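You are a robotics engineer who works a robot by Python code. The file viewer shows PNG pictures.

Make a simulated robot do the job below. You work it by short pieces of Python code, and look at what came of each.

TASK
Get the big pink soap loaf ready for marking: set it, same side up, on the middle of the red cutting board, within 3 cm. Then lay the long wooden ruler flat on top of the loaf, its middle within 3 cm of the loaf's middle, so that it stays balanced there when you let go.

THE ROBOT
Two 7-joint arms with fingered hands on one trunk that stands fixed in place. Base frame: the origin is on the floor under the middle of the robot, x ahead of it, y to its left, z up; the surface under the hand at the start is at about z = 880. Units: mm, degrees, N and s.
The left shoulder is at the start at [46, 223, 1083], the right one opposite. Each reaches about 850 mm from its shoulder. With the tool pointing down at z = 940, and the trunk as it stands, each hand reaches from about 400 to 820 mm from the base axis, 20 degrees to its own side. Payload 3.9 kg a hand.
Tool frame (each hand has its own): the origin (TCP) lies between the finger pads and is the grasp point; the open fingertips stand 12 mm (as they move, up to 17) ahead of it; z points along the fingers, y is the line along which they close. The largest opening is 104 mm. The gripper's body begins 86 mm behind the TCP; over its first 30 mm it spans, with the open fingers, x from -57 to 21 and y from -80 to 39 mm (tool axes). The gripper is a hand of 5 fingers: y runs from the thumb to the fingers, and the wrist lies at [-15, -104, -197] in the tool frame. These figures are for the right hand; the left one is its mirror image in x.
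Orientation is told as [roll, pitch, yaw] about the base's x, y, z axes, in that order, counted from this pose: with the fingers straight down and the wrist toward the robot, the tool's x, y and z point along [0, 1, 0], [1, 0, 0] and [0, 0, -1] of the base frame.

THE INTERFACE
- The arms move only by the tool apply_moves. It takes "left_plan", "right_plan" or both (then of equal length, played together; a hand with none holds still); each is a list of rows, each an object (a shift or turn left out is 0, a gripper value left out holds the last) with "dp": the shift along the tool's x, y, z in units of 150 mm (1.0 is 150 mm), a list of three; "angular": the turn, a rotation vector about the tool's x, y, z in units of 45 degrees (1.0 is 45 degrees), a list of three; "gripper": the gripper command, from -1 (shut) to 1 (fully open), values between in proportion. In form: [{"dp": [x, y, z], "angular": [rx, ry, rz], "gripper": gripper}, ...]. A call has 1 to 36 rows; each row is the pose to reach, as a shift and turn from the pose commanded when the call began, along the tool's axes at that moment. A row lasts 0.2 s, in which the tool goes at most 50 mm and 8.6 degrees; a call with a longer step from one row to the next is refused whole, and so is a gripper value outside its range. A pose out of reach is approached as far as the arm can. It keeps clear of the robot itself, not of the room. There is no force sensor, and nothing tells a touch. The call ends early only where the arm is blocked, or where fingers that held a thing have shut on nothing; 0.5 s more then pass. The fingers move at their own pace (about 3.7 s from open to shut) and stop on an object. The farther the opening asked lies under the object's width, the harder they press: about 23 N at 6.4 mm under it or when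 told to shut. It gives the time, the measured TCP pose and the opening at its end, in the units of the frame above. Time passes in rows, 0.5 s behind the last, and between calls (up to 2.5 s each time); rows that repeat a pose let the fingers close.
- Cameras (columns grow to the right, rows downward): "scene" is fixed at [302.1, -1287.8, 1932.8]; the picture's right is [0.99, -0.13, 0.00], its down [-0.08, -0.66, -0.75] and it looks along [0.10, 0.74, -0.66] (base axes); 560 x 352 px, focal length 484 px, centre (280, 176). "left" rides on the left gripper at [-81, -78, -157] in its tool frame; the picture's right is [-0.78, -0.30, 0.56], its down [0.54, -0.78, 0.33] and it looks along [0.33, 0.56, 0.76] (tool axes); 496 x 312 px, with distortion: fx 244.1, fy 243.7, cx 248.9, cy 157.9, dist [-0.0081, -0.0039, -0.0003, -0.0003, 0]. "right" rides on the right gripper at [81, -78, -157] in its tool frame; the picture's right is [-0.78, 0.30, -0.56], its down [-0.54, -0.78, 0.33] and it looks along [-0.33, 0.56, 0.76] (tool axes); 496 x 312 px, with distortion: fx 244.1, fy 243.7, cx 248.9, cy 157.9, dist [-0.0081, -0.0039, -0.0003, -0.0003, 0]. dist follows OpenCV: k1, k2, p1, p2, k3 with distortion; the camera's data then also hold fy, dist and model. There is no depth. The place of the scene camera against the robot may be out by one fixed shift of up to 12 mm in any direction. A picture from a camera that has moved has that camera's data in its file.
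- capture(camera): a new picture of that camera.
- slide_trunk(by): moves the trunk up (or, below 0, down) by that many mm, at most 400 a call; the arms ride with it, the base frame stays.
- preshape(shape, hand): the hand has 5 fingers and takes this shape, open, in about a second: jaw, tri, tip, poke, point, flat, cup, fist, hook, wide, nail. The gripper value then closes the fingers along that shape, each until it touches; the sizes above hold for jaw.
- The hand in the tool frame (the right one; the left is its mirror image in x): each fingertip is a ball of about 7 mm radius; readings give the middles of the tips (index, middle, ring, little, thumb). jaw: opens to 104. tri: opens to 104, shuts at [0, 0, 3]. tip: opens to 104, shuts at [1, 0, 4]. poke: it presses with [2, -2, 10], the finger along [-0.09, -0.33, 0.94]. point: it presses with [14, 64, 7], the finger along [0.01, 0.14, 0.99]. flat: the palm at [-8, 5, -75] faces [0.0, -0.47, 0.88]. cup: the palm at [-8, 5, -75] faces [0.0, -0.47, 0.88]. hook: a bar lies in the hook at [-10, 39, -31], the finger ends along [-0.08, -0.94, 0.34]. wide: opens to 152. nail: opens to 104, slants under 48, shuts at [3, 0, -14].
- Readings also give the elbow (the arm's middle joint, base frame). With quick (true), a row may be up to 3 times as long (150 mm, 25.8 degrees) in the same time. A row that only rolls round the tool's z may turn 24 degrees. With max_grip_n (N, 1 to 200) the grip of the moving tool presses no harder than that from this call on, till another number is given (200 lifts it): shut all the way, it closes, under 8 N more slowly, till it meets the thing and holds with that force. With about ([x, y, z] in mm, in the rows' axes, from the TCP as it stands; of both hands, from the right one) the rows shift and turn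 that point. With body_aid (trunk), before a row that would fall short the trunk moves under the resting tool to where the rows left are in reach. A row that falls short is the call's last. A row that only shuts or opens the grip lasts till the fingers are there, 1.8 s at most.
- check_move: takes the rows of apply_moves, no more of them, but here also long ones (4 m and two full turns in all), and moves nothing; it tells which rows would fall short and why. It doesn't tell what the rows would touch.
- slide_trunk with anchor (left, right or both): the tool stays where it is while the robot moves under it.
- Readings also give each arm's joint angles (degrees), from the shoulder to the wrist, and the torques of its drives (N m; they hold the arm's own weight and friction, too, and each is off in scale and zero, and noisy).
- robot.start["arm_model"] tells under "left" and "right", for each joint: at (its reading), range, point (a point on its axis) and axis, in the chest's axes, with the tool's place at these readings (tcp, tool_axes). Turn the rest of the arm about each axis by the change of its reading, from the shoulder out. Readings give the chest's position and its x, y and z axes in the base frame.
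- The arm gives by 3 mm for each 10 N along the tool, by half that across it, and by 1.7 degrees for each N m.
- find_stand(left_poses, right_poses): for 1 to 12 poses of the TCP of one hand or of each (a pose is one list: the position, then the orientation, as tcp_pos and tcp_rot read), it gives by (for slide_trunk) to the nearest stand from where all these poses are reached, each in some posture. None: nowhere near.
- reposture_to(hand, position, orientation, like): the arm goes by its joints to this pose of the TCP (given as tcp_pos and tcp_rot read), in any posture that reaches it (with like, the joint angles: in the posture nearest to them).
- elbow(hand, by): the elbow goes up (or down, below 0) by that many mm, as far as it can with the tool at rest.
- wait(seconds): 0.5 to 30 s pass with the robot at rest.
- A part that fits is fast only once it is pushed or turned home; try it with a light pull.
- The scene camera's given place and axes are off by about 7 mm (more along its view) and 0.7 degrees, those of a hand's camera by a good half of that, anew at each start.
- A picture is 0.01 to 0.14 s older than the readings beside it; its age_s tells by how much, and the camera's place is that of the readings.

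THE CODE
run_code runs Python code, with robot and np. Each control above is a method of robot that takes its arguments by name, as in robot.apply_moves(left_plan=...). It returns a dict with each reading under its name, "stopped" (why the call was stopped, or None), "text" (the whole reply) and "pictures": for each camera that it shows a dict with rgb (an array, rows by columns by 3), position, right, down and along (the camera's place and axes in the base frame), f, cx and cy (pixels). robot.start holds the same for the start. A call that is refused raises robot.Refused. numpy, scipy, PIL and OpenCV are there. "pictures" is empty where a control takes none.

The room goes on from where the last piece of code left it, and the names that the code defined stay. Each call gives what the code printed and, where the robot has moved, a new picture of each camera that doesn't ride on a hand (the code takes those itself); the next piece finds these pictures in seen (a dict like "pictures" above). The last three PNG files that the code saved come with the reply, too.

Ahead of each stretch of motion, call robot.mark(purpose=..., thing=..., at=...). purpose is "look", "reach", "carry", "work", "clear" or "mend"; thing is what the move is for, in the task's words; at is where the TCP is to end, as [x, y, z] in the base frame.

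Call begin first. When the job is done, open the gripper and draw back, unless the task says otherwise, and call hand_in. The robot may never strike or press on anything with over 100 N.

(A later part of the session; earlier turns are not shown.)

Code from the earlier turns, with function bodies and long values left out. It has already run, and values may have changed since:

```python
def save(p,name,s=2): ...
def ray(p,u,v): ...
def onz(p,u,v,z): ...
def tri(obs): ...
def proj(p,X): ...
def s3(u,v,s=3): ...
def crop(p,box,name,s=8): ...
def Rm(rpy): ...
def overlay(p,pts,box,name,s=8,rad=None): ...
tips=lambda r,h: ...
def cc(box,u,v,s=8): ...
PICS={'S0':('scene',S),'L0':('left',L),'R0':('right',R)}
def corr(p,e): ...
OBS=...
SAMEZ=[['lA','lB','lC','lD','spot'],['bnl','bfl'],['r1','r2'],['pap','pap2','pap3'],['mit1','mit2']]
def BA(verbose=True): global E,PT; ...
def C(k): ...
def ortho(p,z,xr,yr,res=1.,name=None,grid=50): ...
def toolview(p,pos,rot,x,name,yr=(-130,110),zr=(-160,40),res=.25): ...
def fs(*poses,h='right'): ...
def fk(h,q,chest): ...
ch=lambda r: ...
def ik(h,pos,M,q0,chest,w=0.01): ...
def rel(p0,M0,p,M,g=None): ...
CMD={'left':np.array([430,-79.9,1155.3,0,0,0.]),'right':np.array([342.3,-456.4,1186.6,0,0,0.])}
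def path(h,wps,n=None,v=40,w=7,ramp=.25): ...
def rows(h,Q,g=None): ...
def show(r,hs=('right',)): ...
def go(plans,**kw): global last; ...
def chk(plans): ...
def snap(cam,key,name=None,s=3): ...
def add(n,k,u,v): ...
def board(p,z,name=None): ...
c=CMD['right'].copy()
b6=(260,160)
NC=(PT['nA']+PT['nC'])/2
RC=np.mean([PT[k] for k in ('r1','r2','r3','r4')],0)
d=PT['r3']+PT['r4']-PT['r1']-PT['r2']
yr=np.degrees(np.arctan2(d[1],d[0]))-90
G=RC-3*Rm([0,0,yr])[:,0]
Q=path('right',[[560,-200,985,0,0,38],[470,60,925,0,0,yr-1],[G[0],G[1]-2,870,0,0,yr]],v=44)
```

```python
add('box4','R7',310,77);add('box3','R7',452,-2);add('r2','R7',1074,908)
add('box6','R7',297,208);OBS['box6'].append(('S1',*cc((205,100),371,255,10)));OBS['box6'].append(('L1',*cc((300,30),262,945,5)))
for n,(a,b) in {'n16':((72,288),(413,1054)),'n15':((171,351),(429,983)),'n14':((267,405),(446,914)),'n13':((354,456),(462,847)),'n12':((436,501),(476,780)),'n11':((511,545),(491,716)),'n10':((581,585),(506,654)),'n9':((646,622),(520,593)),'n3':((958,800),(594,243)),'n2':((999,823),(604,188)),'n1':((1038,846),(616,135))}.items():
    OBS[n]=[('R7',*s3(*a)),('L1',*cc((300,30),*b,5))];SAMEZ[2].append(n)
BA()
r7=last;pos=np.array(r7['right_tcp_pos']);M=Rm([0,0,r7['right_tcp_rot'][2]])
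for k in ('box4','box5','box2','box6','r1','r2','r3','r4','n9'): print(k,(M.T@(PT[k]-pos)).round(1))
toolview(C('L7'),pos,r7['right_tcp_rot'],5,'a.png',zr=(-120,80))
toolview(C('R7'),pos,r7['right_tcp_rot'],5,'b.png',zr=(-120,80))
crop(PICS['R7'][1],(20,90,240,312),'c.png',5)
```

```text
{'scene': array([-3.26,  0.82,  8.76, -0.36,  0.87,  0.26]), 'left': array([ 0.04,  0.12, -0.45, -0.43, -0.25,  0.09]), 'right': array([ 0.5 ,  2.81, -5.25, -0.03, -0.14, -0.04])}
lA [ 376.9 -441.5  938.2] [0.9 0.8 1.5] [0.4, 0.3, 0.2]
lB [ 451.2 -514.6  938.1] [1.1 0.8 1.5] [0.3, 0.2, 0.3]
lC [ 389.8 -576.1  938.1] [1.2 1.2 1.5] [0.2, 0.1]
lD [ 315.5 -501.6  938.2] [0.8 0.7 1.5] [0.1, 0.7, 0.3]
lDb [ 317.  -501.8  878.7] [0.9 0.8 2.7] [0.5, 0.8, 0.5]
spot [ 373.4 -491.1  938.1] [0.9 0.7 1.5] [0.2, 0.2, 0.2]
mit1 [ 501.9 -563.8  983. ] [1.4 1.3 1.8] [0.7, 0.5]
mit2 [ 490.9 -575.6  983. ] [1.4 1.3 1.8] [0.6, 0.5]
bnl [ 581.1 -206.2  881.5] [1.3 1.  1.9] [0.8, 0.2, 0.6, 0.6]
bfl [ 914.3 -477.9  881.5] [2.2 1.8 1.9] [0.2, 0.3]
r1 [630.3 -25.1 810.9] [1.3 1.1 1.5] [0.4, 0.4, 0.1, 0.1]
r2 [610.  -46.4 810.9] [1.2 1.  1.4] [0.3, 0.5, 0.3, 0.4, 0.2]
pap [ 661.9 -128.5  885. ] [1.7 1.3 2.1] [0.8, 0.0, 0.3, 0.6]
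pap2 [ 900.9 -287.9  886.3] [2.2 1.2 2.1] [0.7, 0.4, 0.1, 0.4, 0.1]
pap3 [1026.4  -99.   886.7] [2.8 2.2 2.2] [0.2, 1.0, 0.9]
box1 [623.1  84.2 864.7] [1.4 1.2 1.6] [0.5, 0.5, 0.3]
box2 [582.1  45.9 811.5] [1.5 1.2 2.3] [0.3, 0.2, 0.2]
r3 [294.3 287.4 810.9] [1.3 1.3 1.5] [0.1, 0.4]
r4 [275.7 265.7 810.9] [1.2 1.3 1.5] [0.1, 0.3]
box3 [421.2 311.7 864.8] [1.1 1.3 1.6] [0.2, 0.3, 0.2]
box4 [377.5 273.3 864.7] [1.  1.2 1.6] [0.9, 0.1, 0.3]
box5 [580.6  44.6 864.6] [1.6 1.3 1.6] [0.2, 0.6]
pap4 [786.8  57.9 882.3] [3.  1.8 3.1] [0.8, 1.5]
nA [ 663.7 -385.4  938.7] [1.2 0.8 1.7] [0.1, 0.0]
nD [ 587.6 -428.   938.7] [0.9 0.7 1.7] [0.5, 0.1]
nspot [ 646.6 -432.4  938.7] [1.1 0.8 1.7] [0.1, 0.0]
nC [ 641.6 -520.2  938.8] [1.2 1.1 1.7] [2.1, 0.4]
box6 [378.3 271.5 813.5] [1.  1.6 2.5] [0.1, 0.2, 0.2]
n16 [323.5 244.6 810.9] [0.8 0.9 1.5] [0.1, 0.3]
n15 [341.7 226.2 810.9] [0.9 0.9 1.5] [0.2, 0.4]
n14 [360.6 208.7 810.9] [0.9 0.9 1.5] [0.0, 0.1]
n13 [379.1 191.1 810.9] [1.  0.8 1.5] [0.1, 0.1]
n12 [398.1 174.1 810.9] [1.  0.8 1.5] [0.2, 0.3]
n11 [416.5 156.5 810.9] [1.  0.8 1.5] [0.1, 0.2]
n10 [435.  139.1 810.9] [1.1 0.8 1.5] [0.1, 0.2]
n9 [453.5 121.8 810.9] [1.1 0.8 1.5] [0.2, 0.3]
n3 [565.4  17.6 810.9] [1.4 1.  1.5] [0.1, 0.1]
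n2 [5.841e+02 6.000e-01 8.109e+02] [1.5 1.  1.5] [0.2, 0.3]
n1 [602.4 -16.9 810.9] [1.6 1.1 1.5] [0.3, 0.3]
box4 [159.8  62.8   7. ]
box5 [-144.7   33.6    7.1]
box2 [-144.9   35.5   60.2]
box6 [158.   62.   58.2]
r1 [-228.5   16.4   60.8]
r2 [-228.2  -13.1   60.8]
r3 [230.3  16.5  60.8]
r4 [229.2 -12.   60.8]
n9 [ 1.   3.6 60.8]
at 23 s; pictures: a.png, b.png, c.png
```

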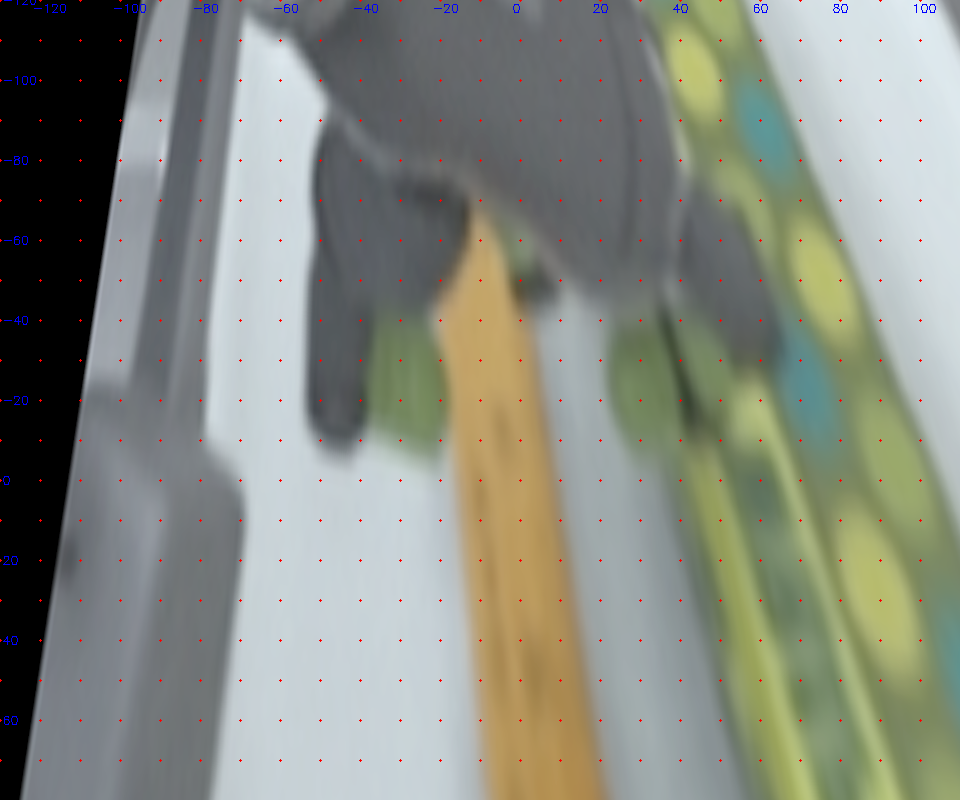

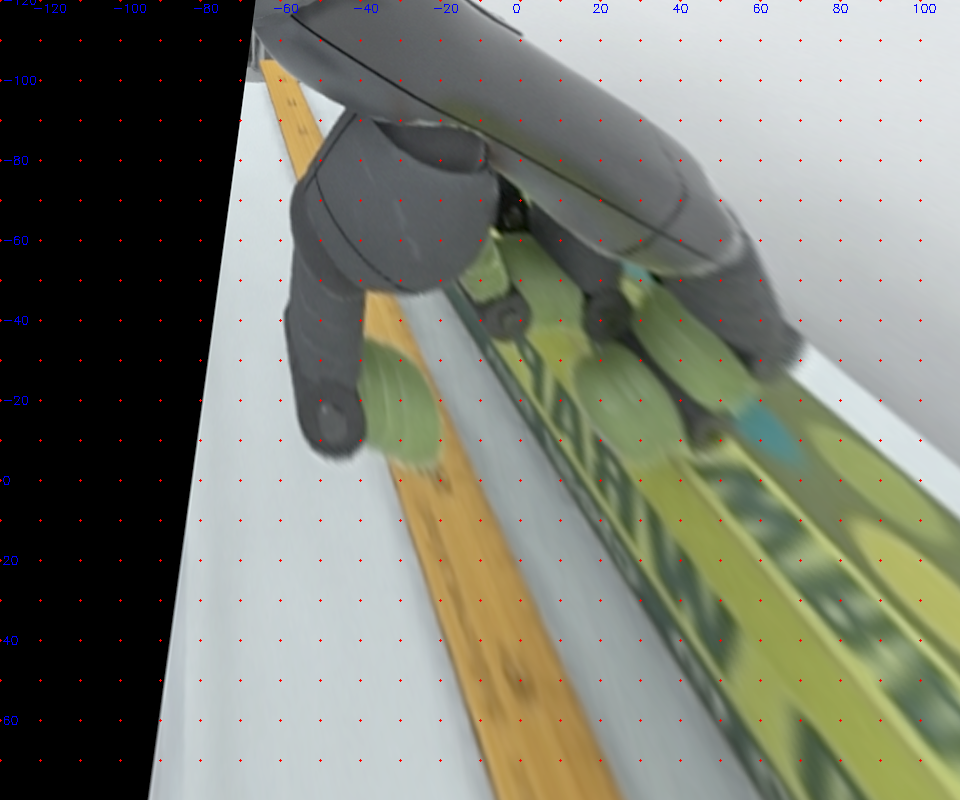

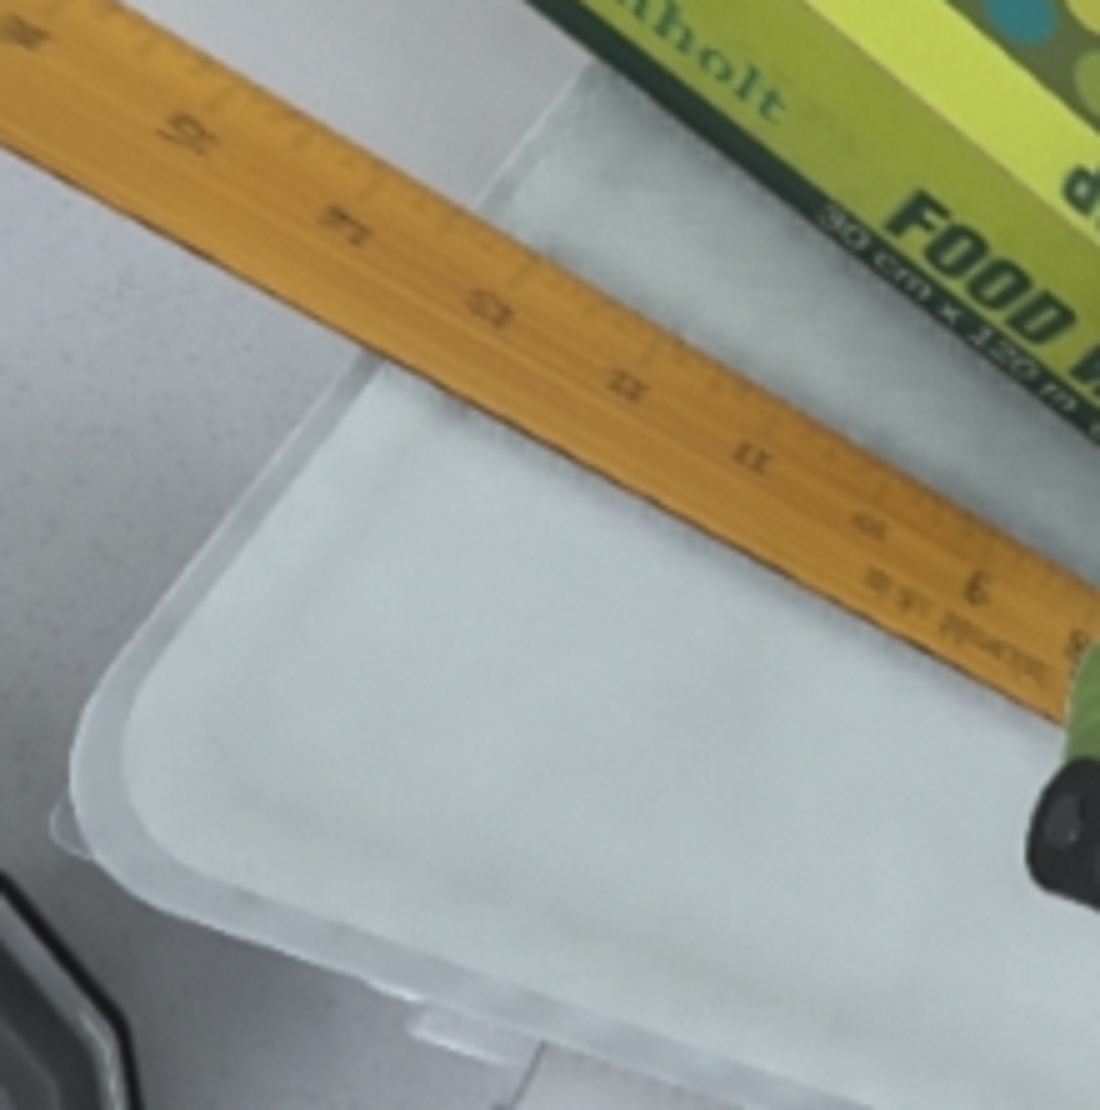

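```python
RC=np.mean([PT[k] for k in ('r1','r2','r3','r4')],0);d=PT['r3']+PT['r4']-PT['r1']-PT['r2'];yr=np.degrees(np.arctan2(d[1],d[0]))-90
MR=Rm([0,0,yr]);ex,ey=MR[:,0],MR[:,1]
def rf(X): X=np.array(X);return np.array([(X-RC)@ex,(X-RC)@ey,X[2]]).round(1)
def wp(s,t,z,yaw=None): X=RC+s*ex+t*ey;return np.array([X[0],X[1],z,0,0,yr if yaw is None else yaw])
print(RC,yr,'cmd',rf(CMD['right'][:3]),'meas',rf(last['right_tcp_pos']))
print('front edge',rf(onz(C('R7'),*cc((20,90),400,940,5),808)),rf(onz(C('R7'),*cc((20,90),800,1080,5),808)))
o=rf(CMD['right'][:3])-rf(last['right_tcp_pos']);print(o)
robot.mark(purpose='reach',thing='long wooden ruler',at=wp(0,-28,817)[:3].round().tolist())
Q=path('right',[wp(-1+o[0],-22+o[1],865),wp(-1+o[0],-28+o[1],850),wp(-1+o[0],-28+o[1],826)],n=8)
r=go({'right':(Q,92/52-1)})
print([rf(t) for t in tips(r,'right')])
snap('right','R8','right.png',3);crop(snap('left','L8'),(320,40,496,220),'left.png',6)
toolview(C('L8'),r['right_tcp_pos'],r['right_tcp_rot'],5,'a.png',zr=(-120,80))
```

```text
[452.59156174 120.42243704 810.90205958] 47.025842900526015 cmd [ -5.  -2. 870.] meas [-7.000e-01 -1.900e+00  8.717e+02]
front edge [ 59.9 -87.4 808. ] [ -6.3 -85.7 808. ]
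[-4.3 -0.1 -1.7]
t 24.6 stopped None chest [8.3, 2.1, 1087.9]
  right tcp_pos [436.1, 98.1, 826.4]
  right tcp_rot [0.1, 0.3, 47.1]
  right opening 94.5
  right shape nail
  right fingertips [[0.1, 52.6, 4.1], [-9.4, -2.8, -46.9], [-24.7, -7.3, -54.6], [-35.4, -8.6, -62.6], [-0.1, -52.4, 3.1]]
  right joint angles [62.2, 10.0, -63.5, 107.1, 39.5, -84.2, 31.1]
  right joint torques [17.26, -0.69, 6.57, 4.93, -0.26, 0.56, 0.0]
  right elbow [318.7, -261.6, 905.1]
[array([ -3.,  25., 822.]), array([-12.6, -30.1, 873.3]), array([-28. , -34.6, 881. ]), array([-38.7, -35.8, 889. ]), array([ -3.3, -80. , 823.6])]
at 25 s; pictures: scene, right.png, left.png, a.png
```

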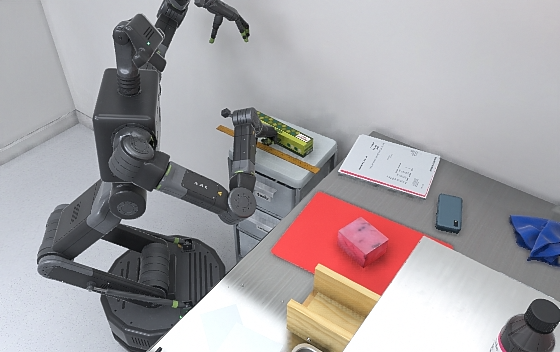

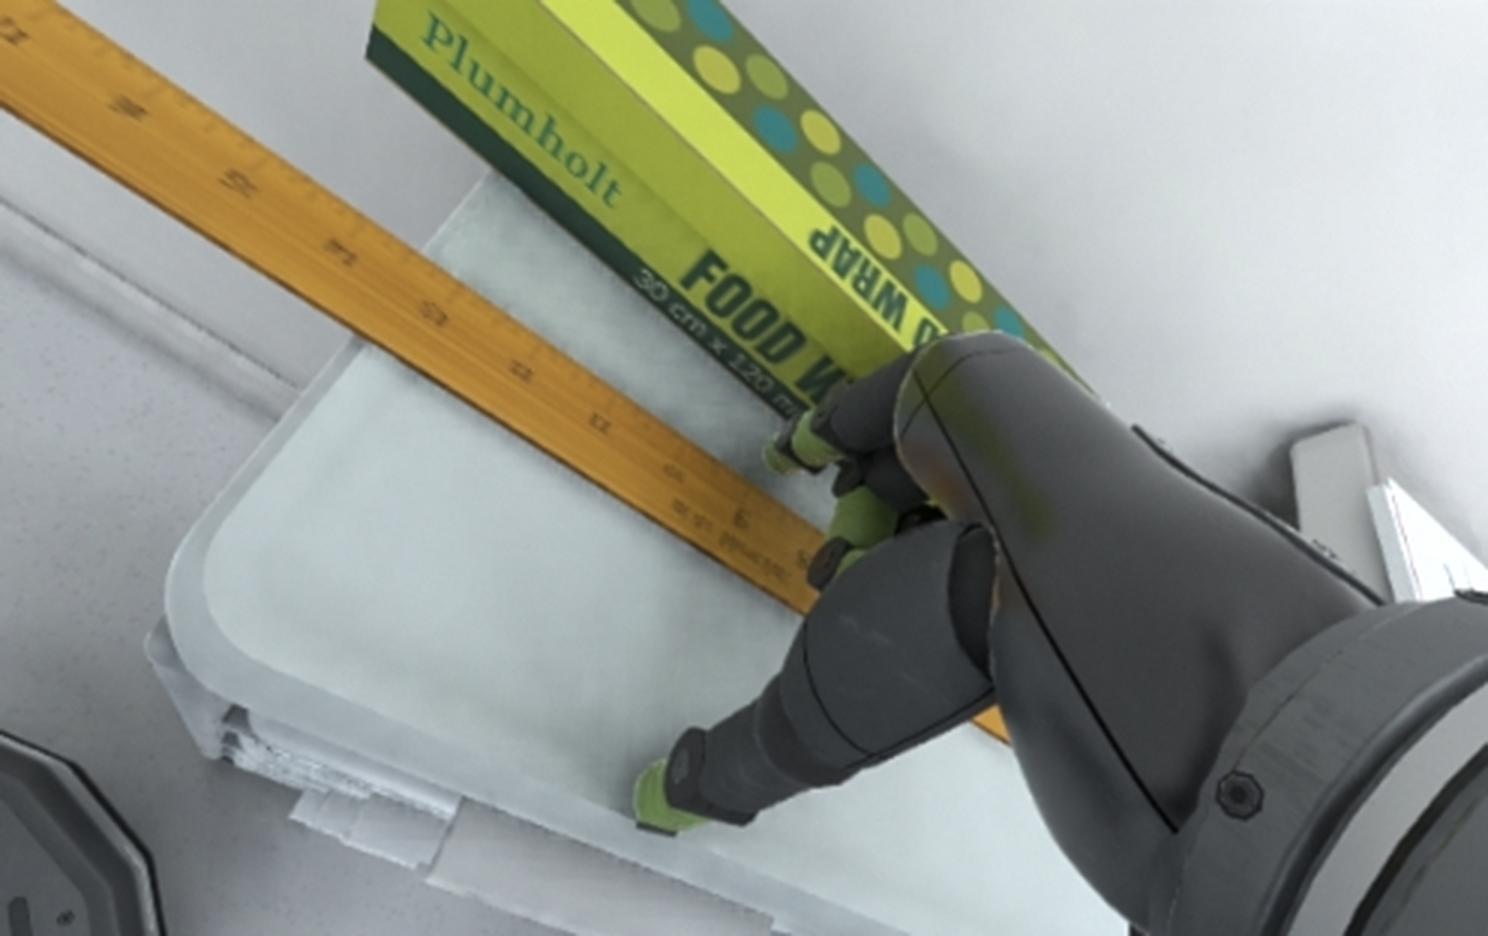

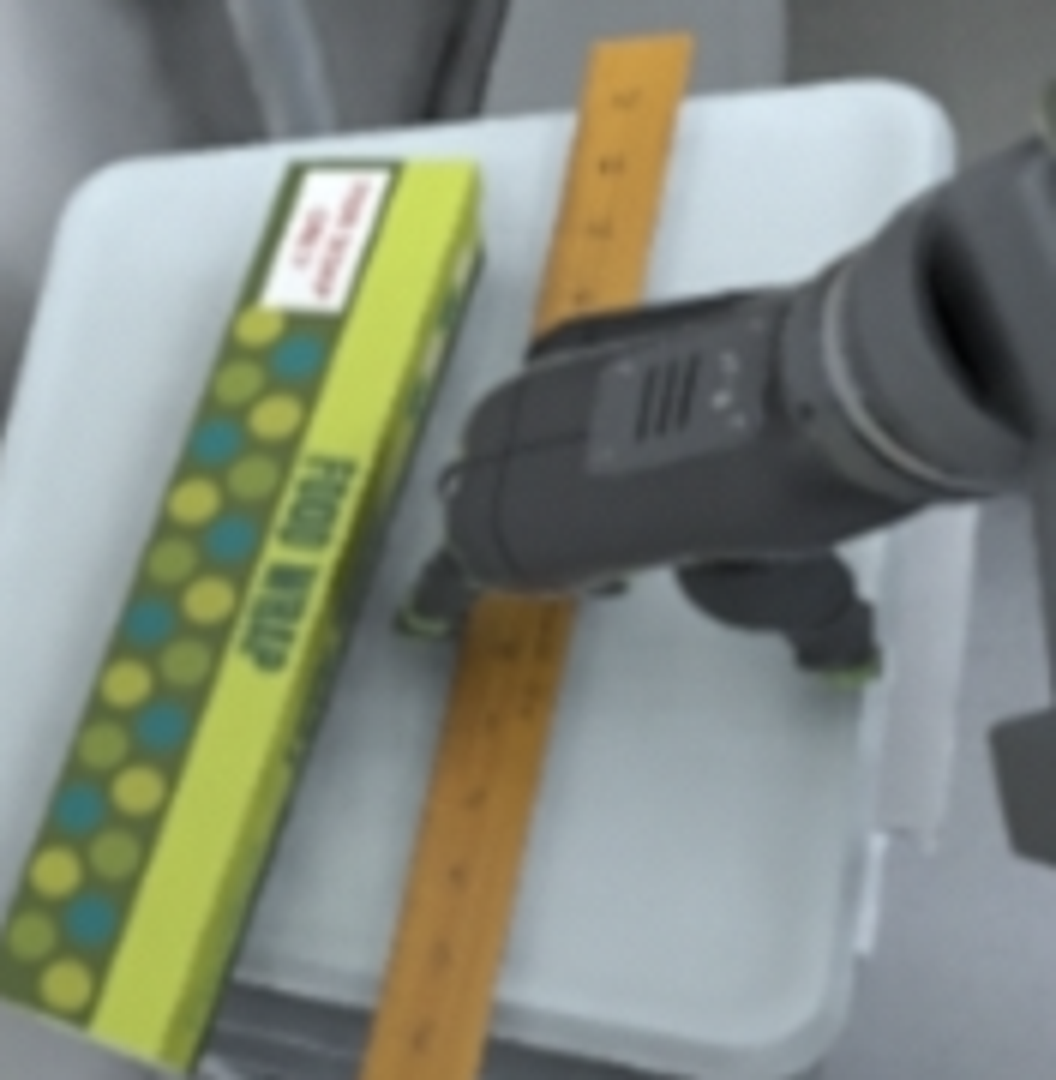

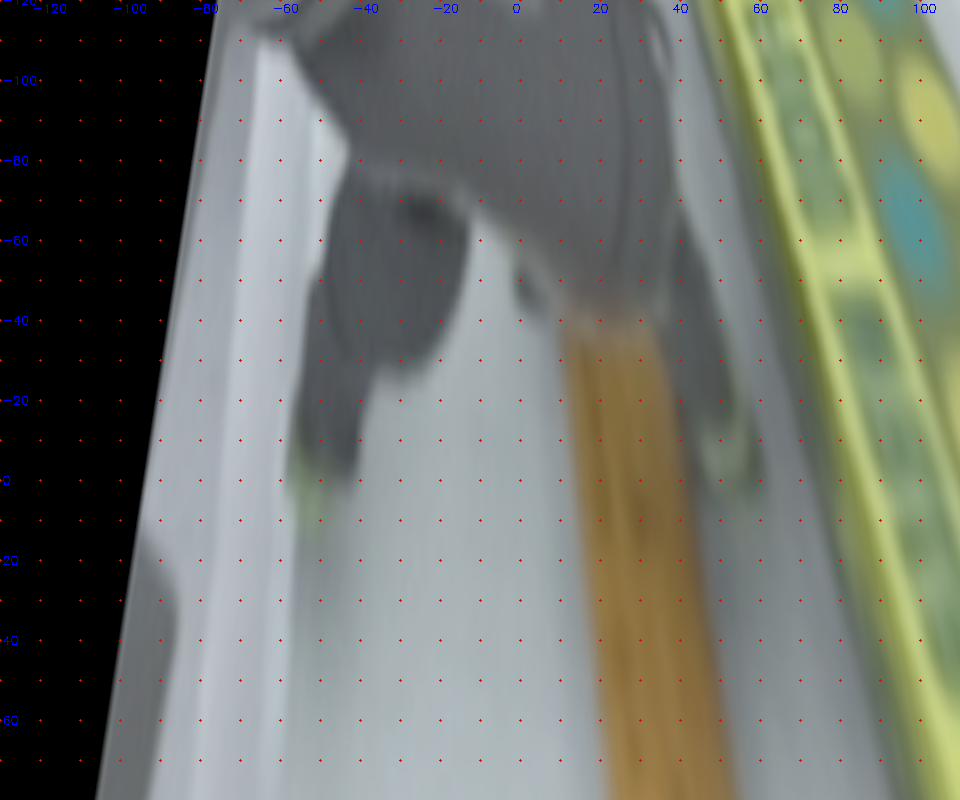

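```python
for n,a in {'n16':(127,106),'n15':(238,183),'n14':(339,252),'n13':(432,314),'n12':(520,371),'n11':(599,425),'n10':(673,474),'n9':(741,518),'box6':(364,55)}.items(): add(n,'R8',*a)
BA(False)
for k in ('r1','r2','r3','r4','n9','n16','box6','box2','box4'): print(k,rf(PT[k]),[float(np.linalg.norm(proj(C(c),PT[k])-[u,v]).round(1)) for c,u,v in OBS[k]])
zs=PT['n9'][2]-3;print(zs)
c=CMD['right'].copy();c[:3]+=3*ex;c[2]=np.clip(zs,806.5,809.5)+7+4.3-0.4-1
print(c)
r=go({'right':(path('right',[c],n=3),None)})
print([rf(t) for t in tips(r,'right')])
crop(snap('right','R9'),(170,100,330,290),'right.png',6)
```

```text
r1 [-229.5   15.2  809.6] [0.5, 0.4, 0.1, 0.3]
r2 [-229.6  -14.4  809.8] [0.3, 0.5, 0.6, 0.3, 0.8]
r3 [229.7  14.5 809.5] [0.1, 0.4]
r4 [228.6 -14.2 809.4] [0.1, 0.3]
n9 [-7.000e-01  1.900e+00  8.095e+02] [0.7, 0.4, 0.6]
n16 [179.2   2.9 809.4] [1.0, 0.3, 0.8]
box6 [158.   61.3 809.3] [1.3, 0.3, 0.6, 0.8]
box2 [-145.6   33.9  811.2] [0.4, 0.3, 0.2]
box4 [159.4  60.7 864.5] [0.8, 0.2, 0.3]
806.492097608102
[435.11950003  98.29491888 816.4          0.           0.
  47.0258429 ]
t 25.7 stopped None chest [5.9, 2.2, 1087.8]
  right tcp_pos [433.0, 100.6, 820.5]
  right tcp_rot [-0.1, -0.1, 47.1]
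  right opening 93.5
  right shape nail
  right fingertips [[1.0, 45.9, 5.3], [-8.5, -3.2, -48.7], [-24.6, -6.9, -56.3], [-35.4, -7.6, -64.6], [-1.0, -50.2, 5.0]]
  right joint angles [61.5, 9.9, -64.1, 107.1, 38.5, -83.4, 31.3]
  right joint torques [13.28, 0.36, 3.24, 2.89, 0.19, -0.38, -0.03]
  right elbow [315.8, -260.4, 900.4]
[array([  1.9,  18. , 815.3]), array([ -7.6, -31.1, 869.2]), array([-23.7, -34.8, 876.8]), array([-34.5, -35.5, 885.1]), array([-3.000e-01, -7.800e+01,  8.154e+02])]
at 26 s; pictures: scene, right.png
```

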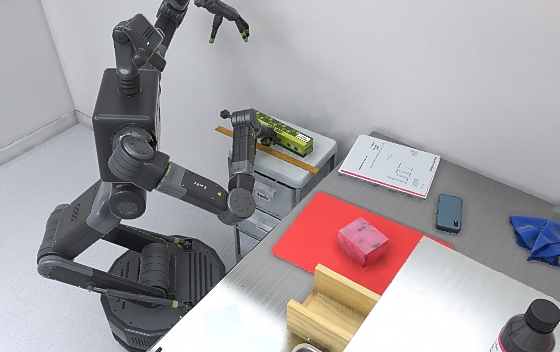

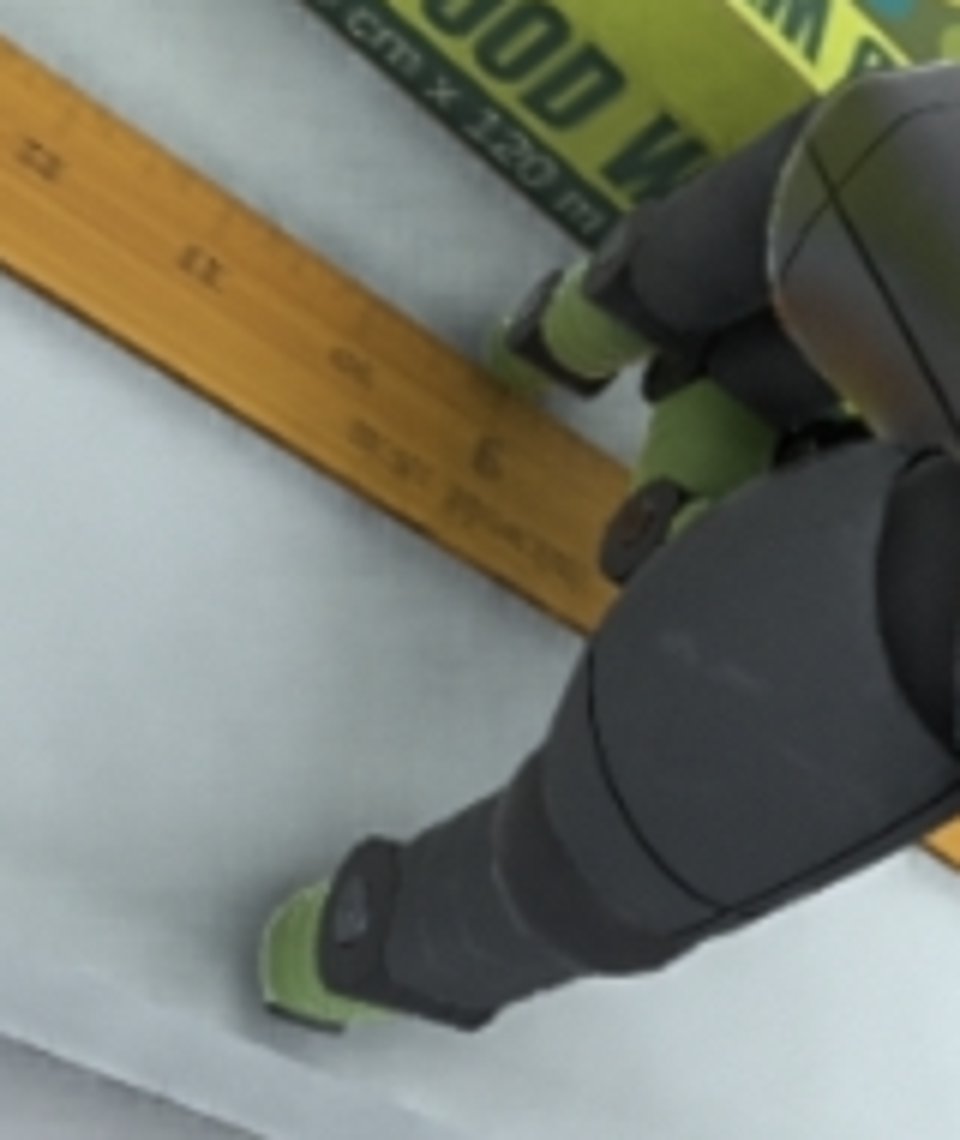

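```python
c=CMD['right'].copy();c1=c.copy();c1[2]=820.2;c1[:3]+=-1.0*ey+1.0*ex
c2=c1.copy();c2[:3]+=-28*ey
robot.mark(purpose='work',thing='long wooden ruler',at=c2[:3].round().tolist())
Q=np.array([c1]+[c1+(c2-c1)*f for f in (.1,.28,.5,.72,.9,1)])
r=go({'right':(Q,None)})
print([rf(t) for t in tips(r,'right')])
snap('right','R10','right.png',3);crop(snap('left','L10'),(300,30,496,300),'left.png',4)
```

```text
t 27.8 stopped None chest [6.3, 2.1, 1087.6]
  right tcp_pos [412.4, 78.8, 821.0]
  right tcp_rot [-0.1, 0.0, 47.1]
  right opening 94.1
  right shape nail
  right fingertips [[0.5, 49.5, 5.4], [-9.0, -3.9, -49.6], [-24.8, -6.1, -57.8], [-36.1, -7.7, -65.1], [0.5, -52.9, 2.4]]
  right joint angles [59.8, 13.3, -63.9, 113.8, 38.2, -85.7, 33.2]
  right joint torques [15.94, -0.55, 5.91, 4.47, -0.27, 0.45, 0.02]
  right elbow [308.4, -280.3, 894.7]
[array([  1.6,  -8.4, 815.6]), array([ -7.9, -61.7, 870.6]), array([-23.7, -63.9, 878.8]), array([-35. , -65.5, 886.2]), array([   1.5, -110.8,  818.6])]
at 28 s; pictures: scene, right.png, left.png
```

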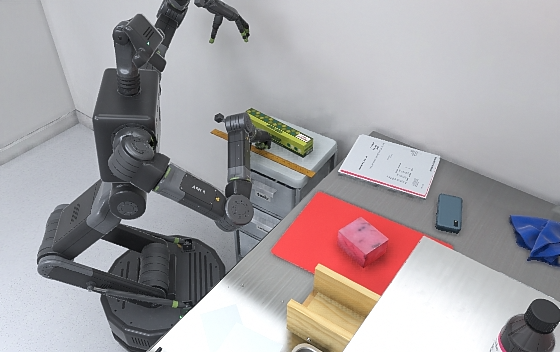

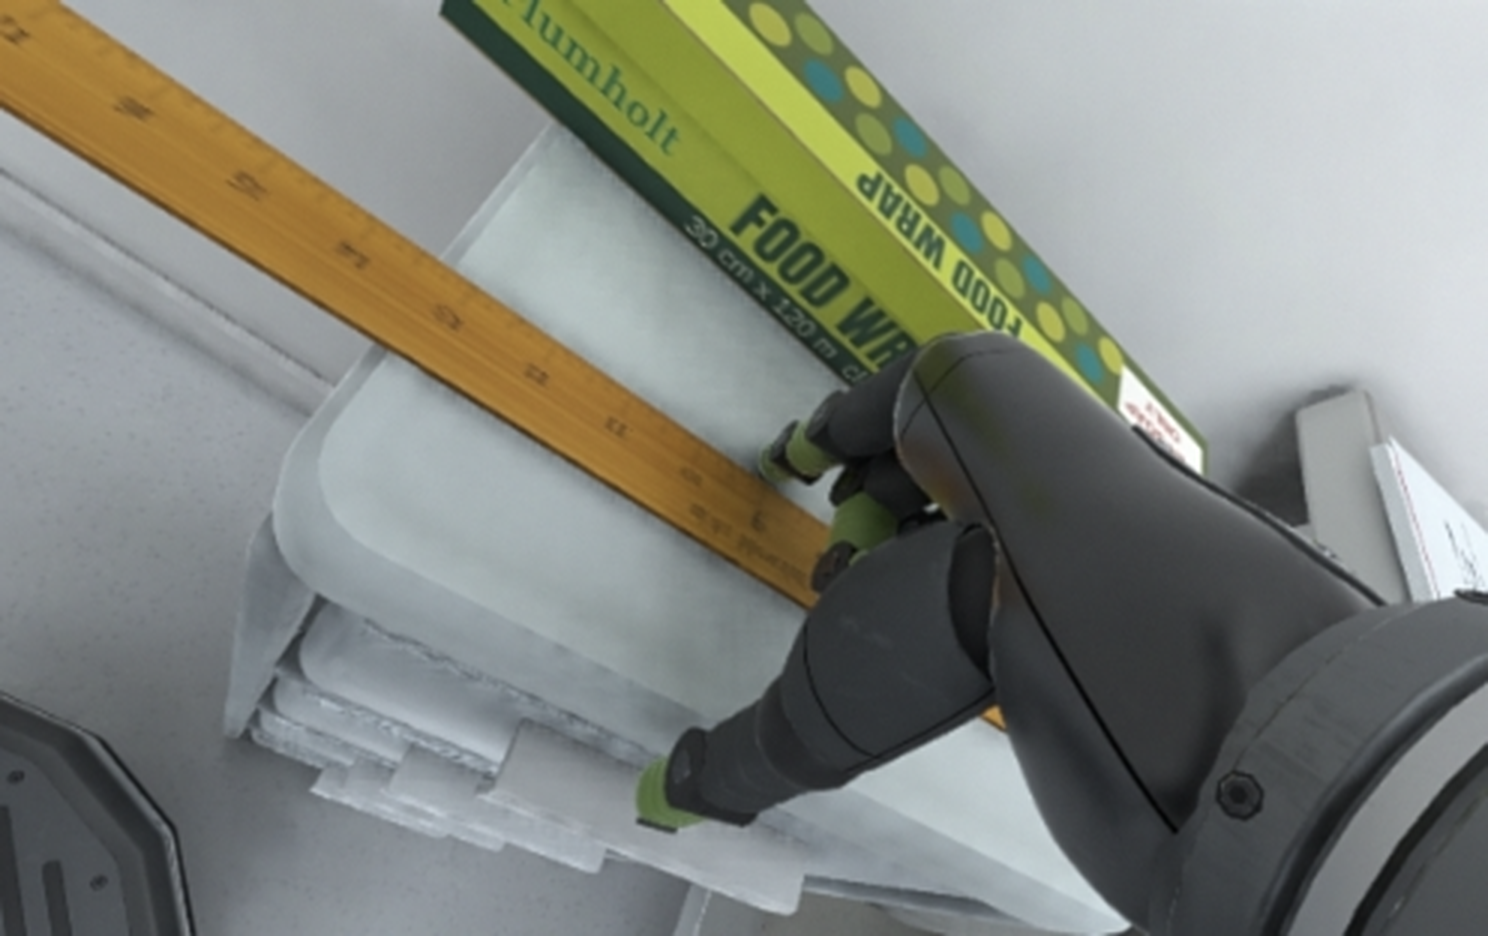

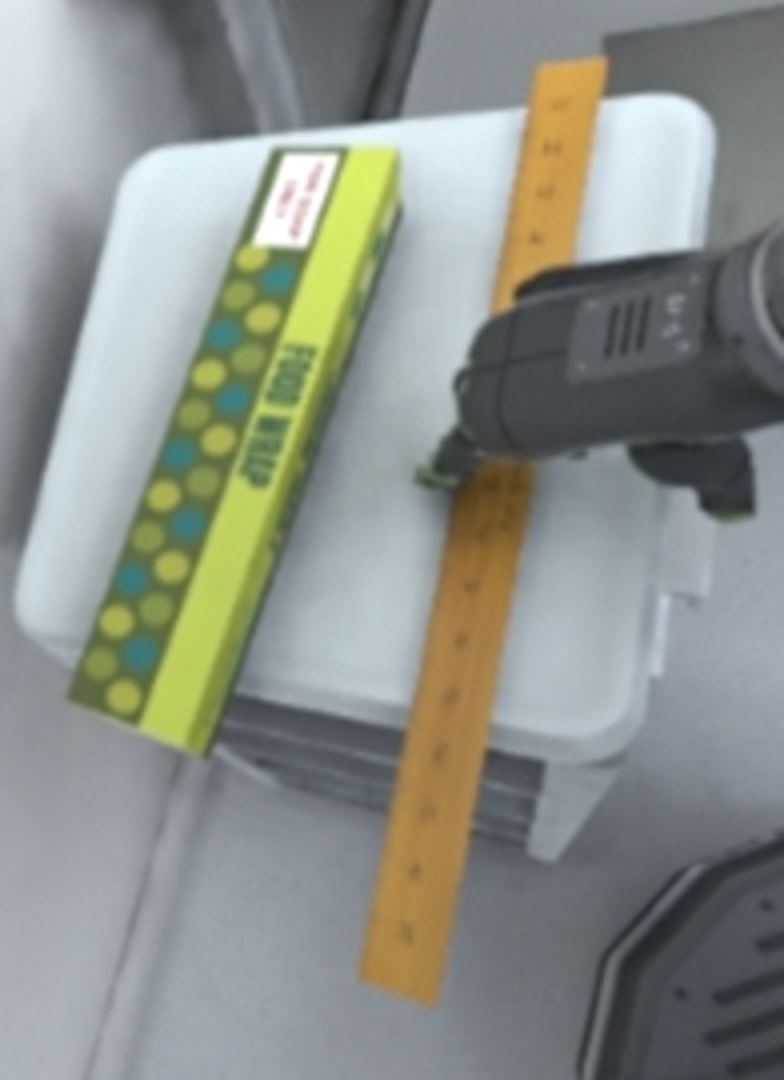

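```python
p=C('R10')
for n,a in {'n16':(132,108),'n13':(447,318),'n9':(760,518)}.items(): print(n,rf(onz(p,*s3(*a),810)),rf(PT[n]))
p=C('L10')
cs=[rf(onz(p,*cc((300,30),*a,4),810.5)) for a in ((536,64),(608,57),(359,981),(436,1008))];print(cs,np.mean(cs,0))
tc=np.mean(cs,0)[1]
o=rf(CMD['right'][:3])-rf(last['right_tcp_pos']);print(o)
assert -32<tc<-25
robot.mark(purpose='reach',thing='long wooden ruler',at=wp(-2,tc,803)[:3].round().tolist())
Q=path('right',[wp(0+o[0],-50,828),wp(-2+o[0],tc-5,829),wp(-2+o[0],tc,827)],n=7)
g=[.77,.6]+[-.23]*5
r=go({'right':(np.vstack([Q,Q[-1:]]),g+[-.23])})
print([rf(t) for t in tips(r,'right')])
snap('right','R11','right.png',3);crop(snap('left','L11'),(300,30,496,300),'left.png',4)
```

```text
n16 [181.4 -28.5 810. ] [179.2   2.9 809.4]
n13 [104.4 -28.5 810. ] [101.9   1.8 809.4]
n9 [  2.3 -26.1 810. ] [-7.000e-01  1.900e+00  8.095e+02]
[array([-228.6,  -10.2,  810.5]), array([-228. ,  -39.5,  810.5]), array([230.6, -16.2, 810.5]), array([229.6, -44.2, 810.5])] [  0.9   -27.525 810.5  ]
[-2.3  0.8 -0.8]
t 29.9 stopped None chest [6.7, 1.0, 1087.3]
  right tcp_pos [434.7, 99.1, 827.8]
  right tcp_rot [-0.1, 0.0, 47.1]
  right opening 40.3
  right shape nail
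  right fingertips [[1.1, 27.5, -14.4], [-9.3, -3.8, -46.9], [-25.0, -6.8, -55.3], [-35.6, -7.7, -61.9], [0.8, -27.1, -14.8]]
  right joint angles [62.1, 9.6, -63.3, 107.2, 39.2, -84.5, 31.1]
  right joint torques [17.05, -0.91, 6.7, 4.83, -0.24, 0.57, 0.0]
  right elbow [319.2, -257.9, 904.7]
[array([-3.000e-01, -3.000e-01,  8.422e+02]), array([-10.7, -31.6, 874.7]), array([-26.4, -34.6, 883.1]), array([-36.9, -35.5, 889.8]), array([-7.000e-01, -5.490e+01,  8.426e+02])]
at 30 s; pictures: scene, right.png, left.png
```

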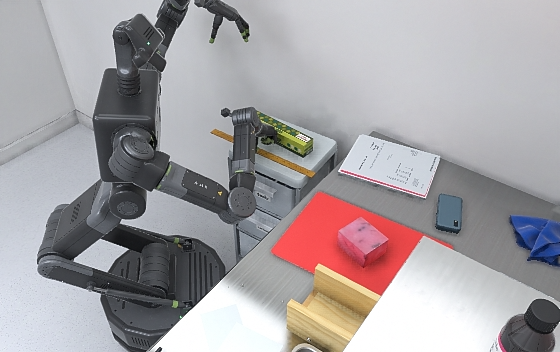

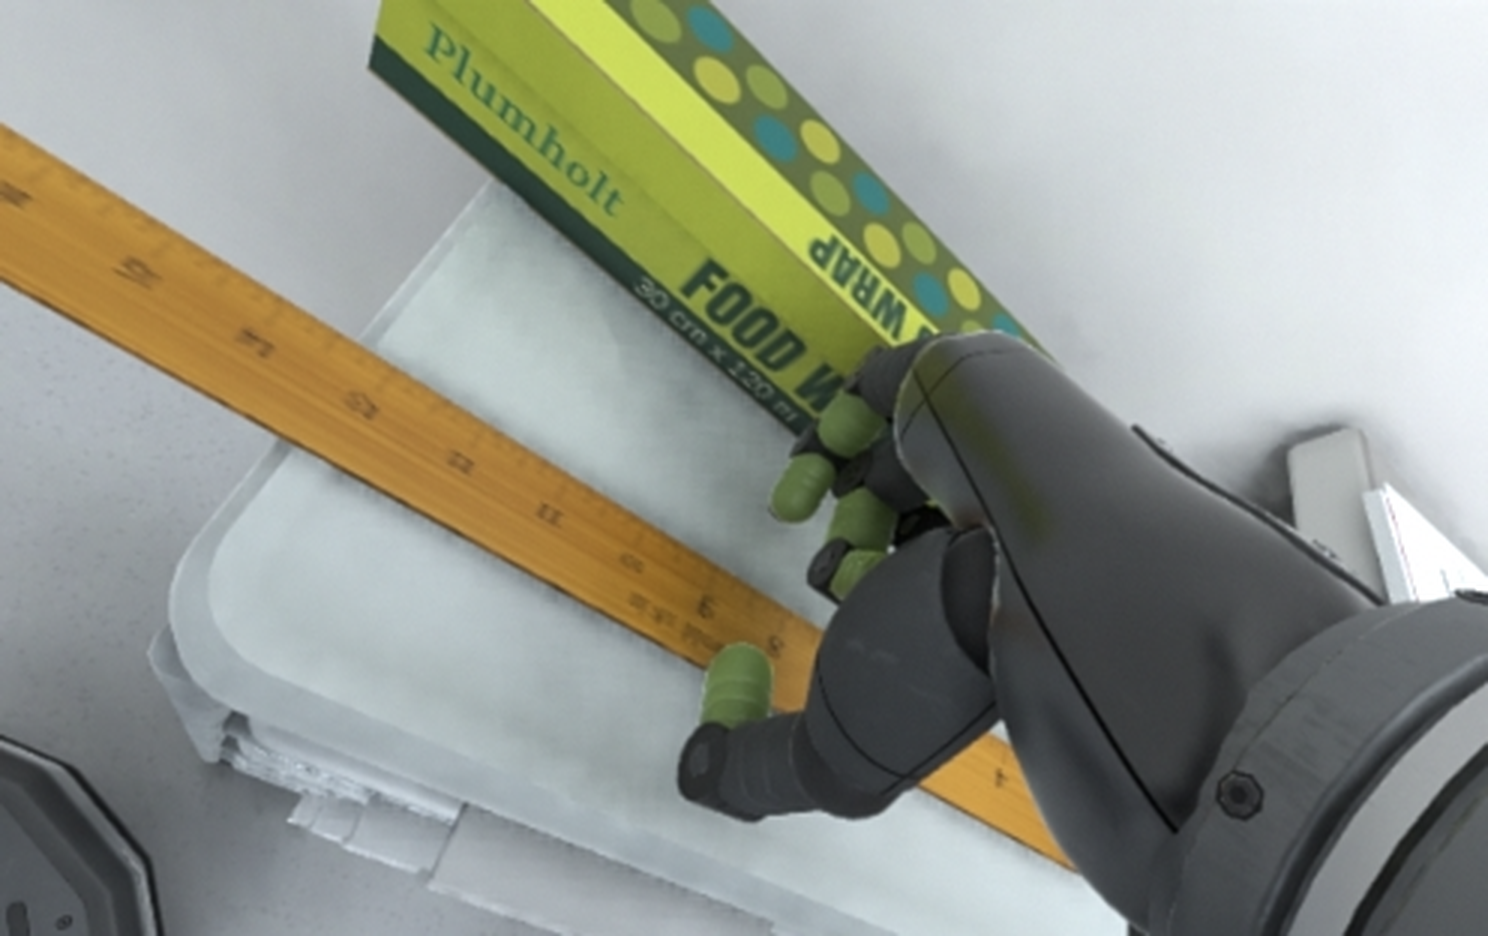

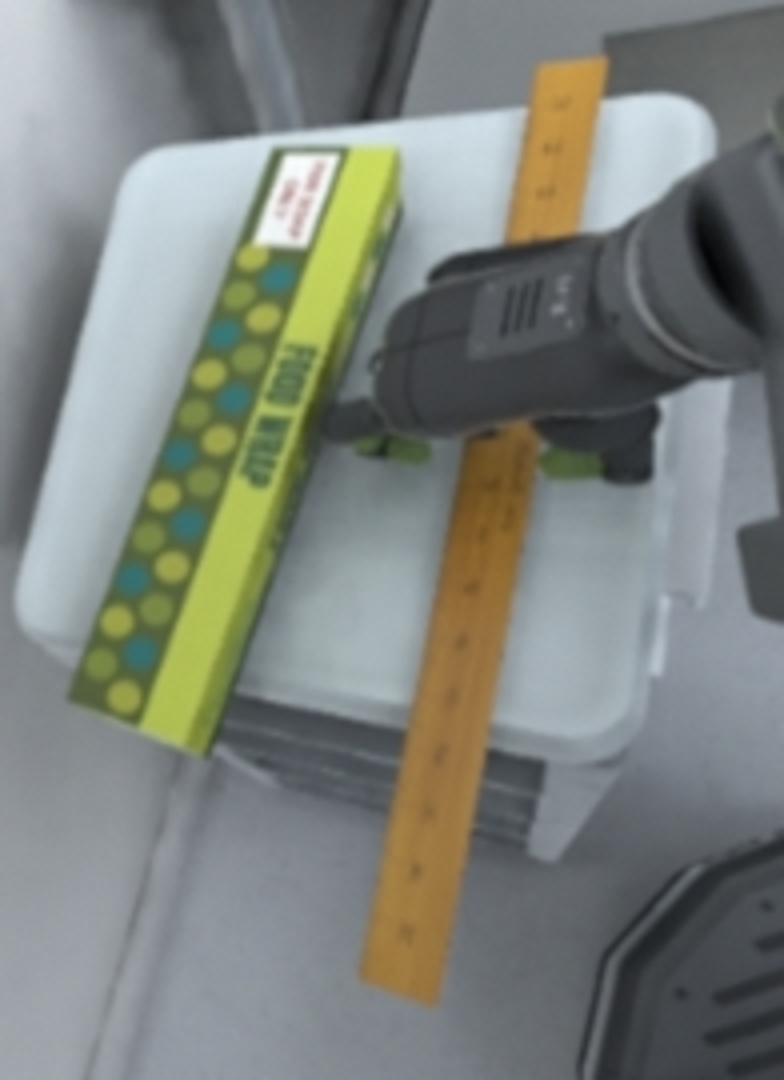

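```python
for n,a,b in [('n15',(246,186),(137,271)),('n13',(447,318),(361,406)),('n11',(616,427),(549,515)),('n9',(760,518),(706,606))]:
    print(n,rf(onz(C('R11'),*s3(*b),810.5)),rf(tri([(C('R10'),*s3(*a)),(C('R11'),*s3(*b))])[0]))
free=last
c=CMD['right'].copy();c[:3]+=1.5*ex-0.5*ey;c[2]=800.6;c[5]+=0.7
r=go({'right':(np.array([CMD['right']+(c-CMD['right'])*f for f in (.25,.6,.85,1)]),None)})
print([rf(t) for t in tips(r,'right')])
crop(snap('right','R12'),(170,100,330,290),'right.png',6)
```

```text
n15 [153.3 -27.7 810.5] [158.6 -22.8 800.3]
n13 [102.  -27.7 810.5] [104.1 -24.  802.8]
n11 [ 50.7 -26.7 810.5] [ 51.  -23.5 803.7]
n9 [-6.000e-01 -2.590e+01  8.105e+02] [-2.000e-01 -2.470e+01  8.081e+02]
t 31.0 stopped None chest [6.4, 0.8, 1087.7]
  right tcp_pos [434.6, 100.3, 802.6]
  right tcp_rot [0.0, 0.2, 47.7]
  right opening 41.0
  right shape nail
  right fingertips [[0.9, 27.5, -15.6], [-9.2, -3.5, -46.5], [-25.0, -6.8, -55.3], [-35.6, -7.7, -61.9], [1.0, -28.3, -14.4]]
  right joint angles [60.5, 10.6, -65.7, 105.9, 37.7, -80.7, 30.7]
  right joint torques [14.89, -0.97, 4.87, 4.56, 0.05, 0.39, 0.0]
  right elbow [312.5, -264.7, 897.8]
[array([7.000e-01, 6.000e-01, 8.181e+02]), array([ -9.8, -30.2, 849.1]), array([-25.6, -33.3, 857.9]), array([-36.2, -34.1, 864.5]), array([ 1.000e-01, -5.520e+01,  8.171e+02])]
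at 31 s; pictures: scene, right.png
```

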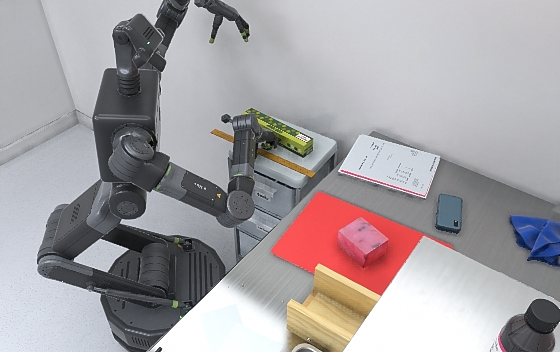

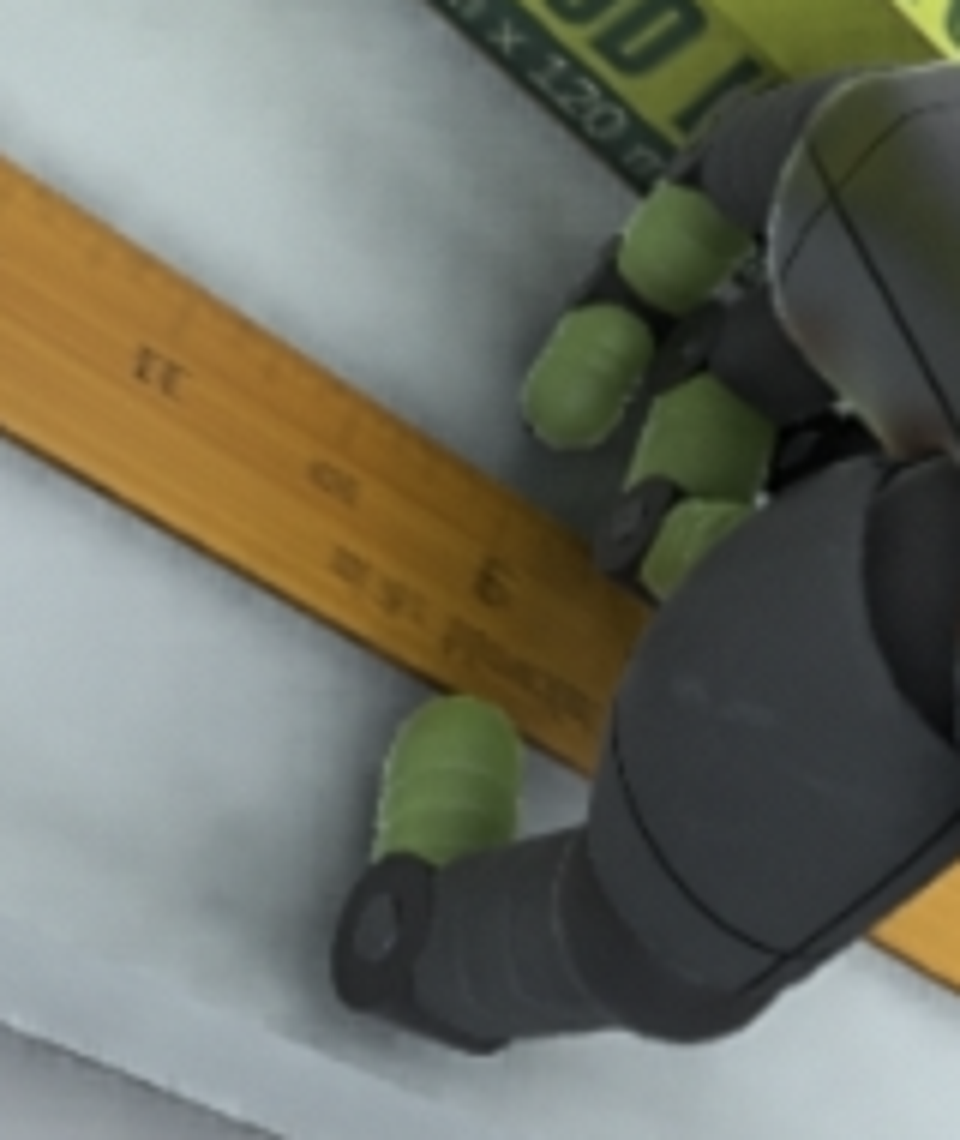

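```python
r=go({'right':(np.array([CMD['right']]),-1)},max_grip_n=5)
print([rf(t) for t in tips(r,'right')])
crop(snap('right','R13'),(170,100,330,290),'right.png',6)
```

```text
t 32.5 stopped None chest [8.4, 1.0, 1088.0]
  right tcp_pos [432.5, 100.1, 802.9]
  right tcp_rot [0.1, 0.0, 47.7]
  right opening 25.2
  right shape nail
  right fingertips [[2.5, 18.8, -14.2], [-8.4, -2.5, -52.0], [-24.8, -7.1, -59.5], [-36.0, -7.7, -66.4], [1.9, -20.6, -15.1]]
  right joint angles [60.5, 10.7, -65.7, 106.1, 37.8, -80.7, 30.7]
  right joint torques [16.05, -0.5, 5.17, 3.36, -0.09, 0.05, -0.07]
  right elbow [312.5, -264.7, 897.8]
[array([  3.5,  -9.8, 817.1]), array([ -7.7, -31. , 854.9]), array([-24.1, -35.4, 862.4]), array([-35.4, -35.8, 869.2]), array([  2.5, -49.2, 818. ])]
at 33 s; pictures: scene, right.png
```

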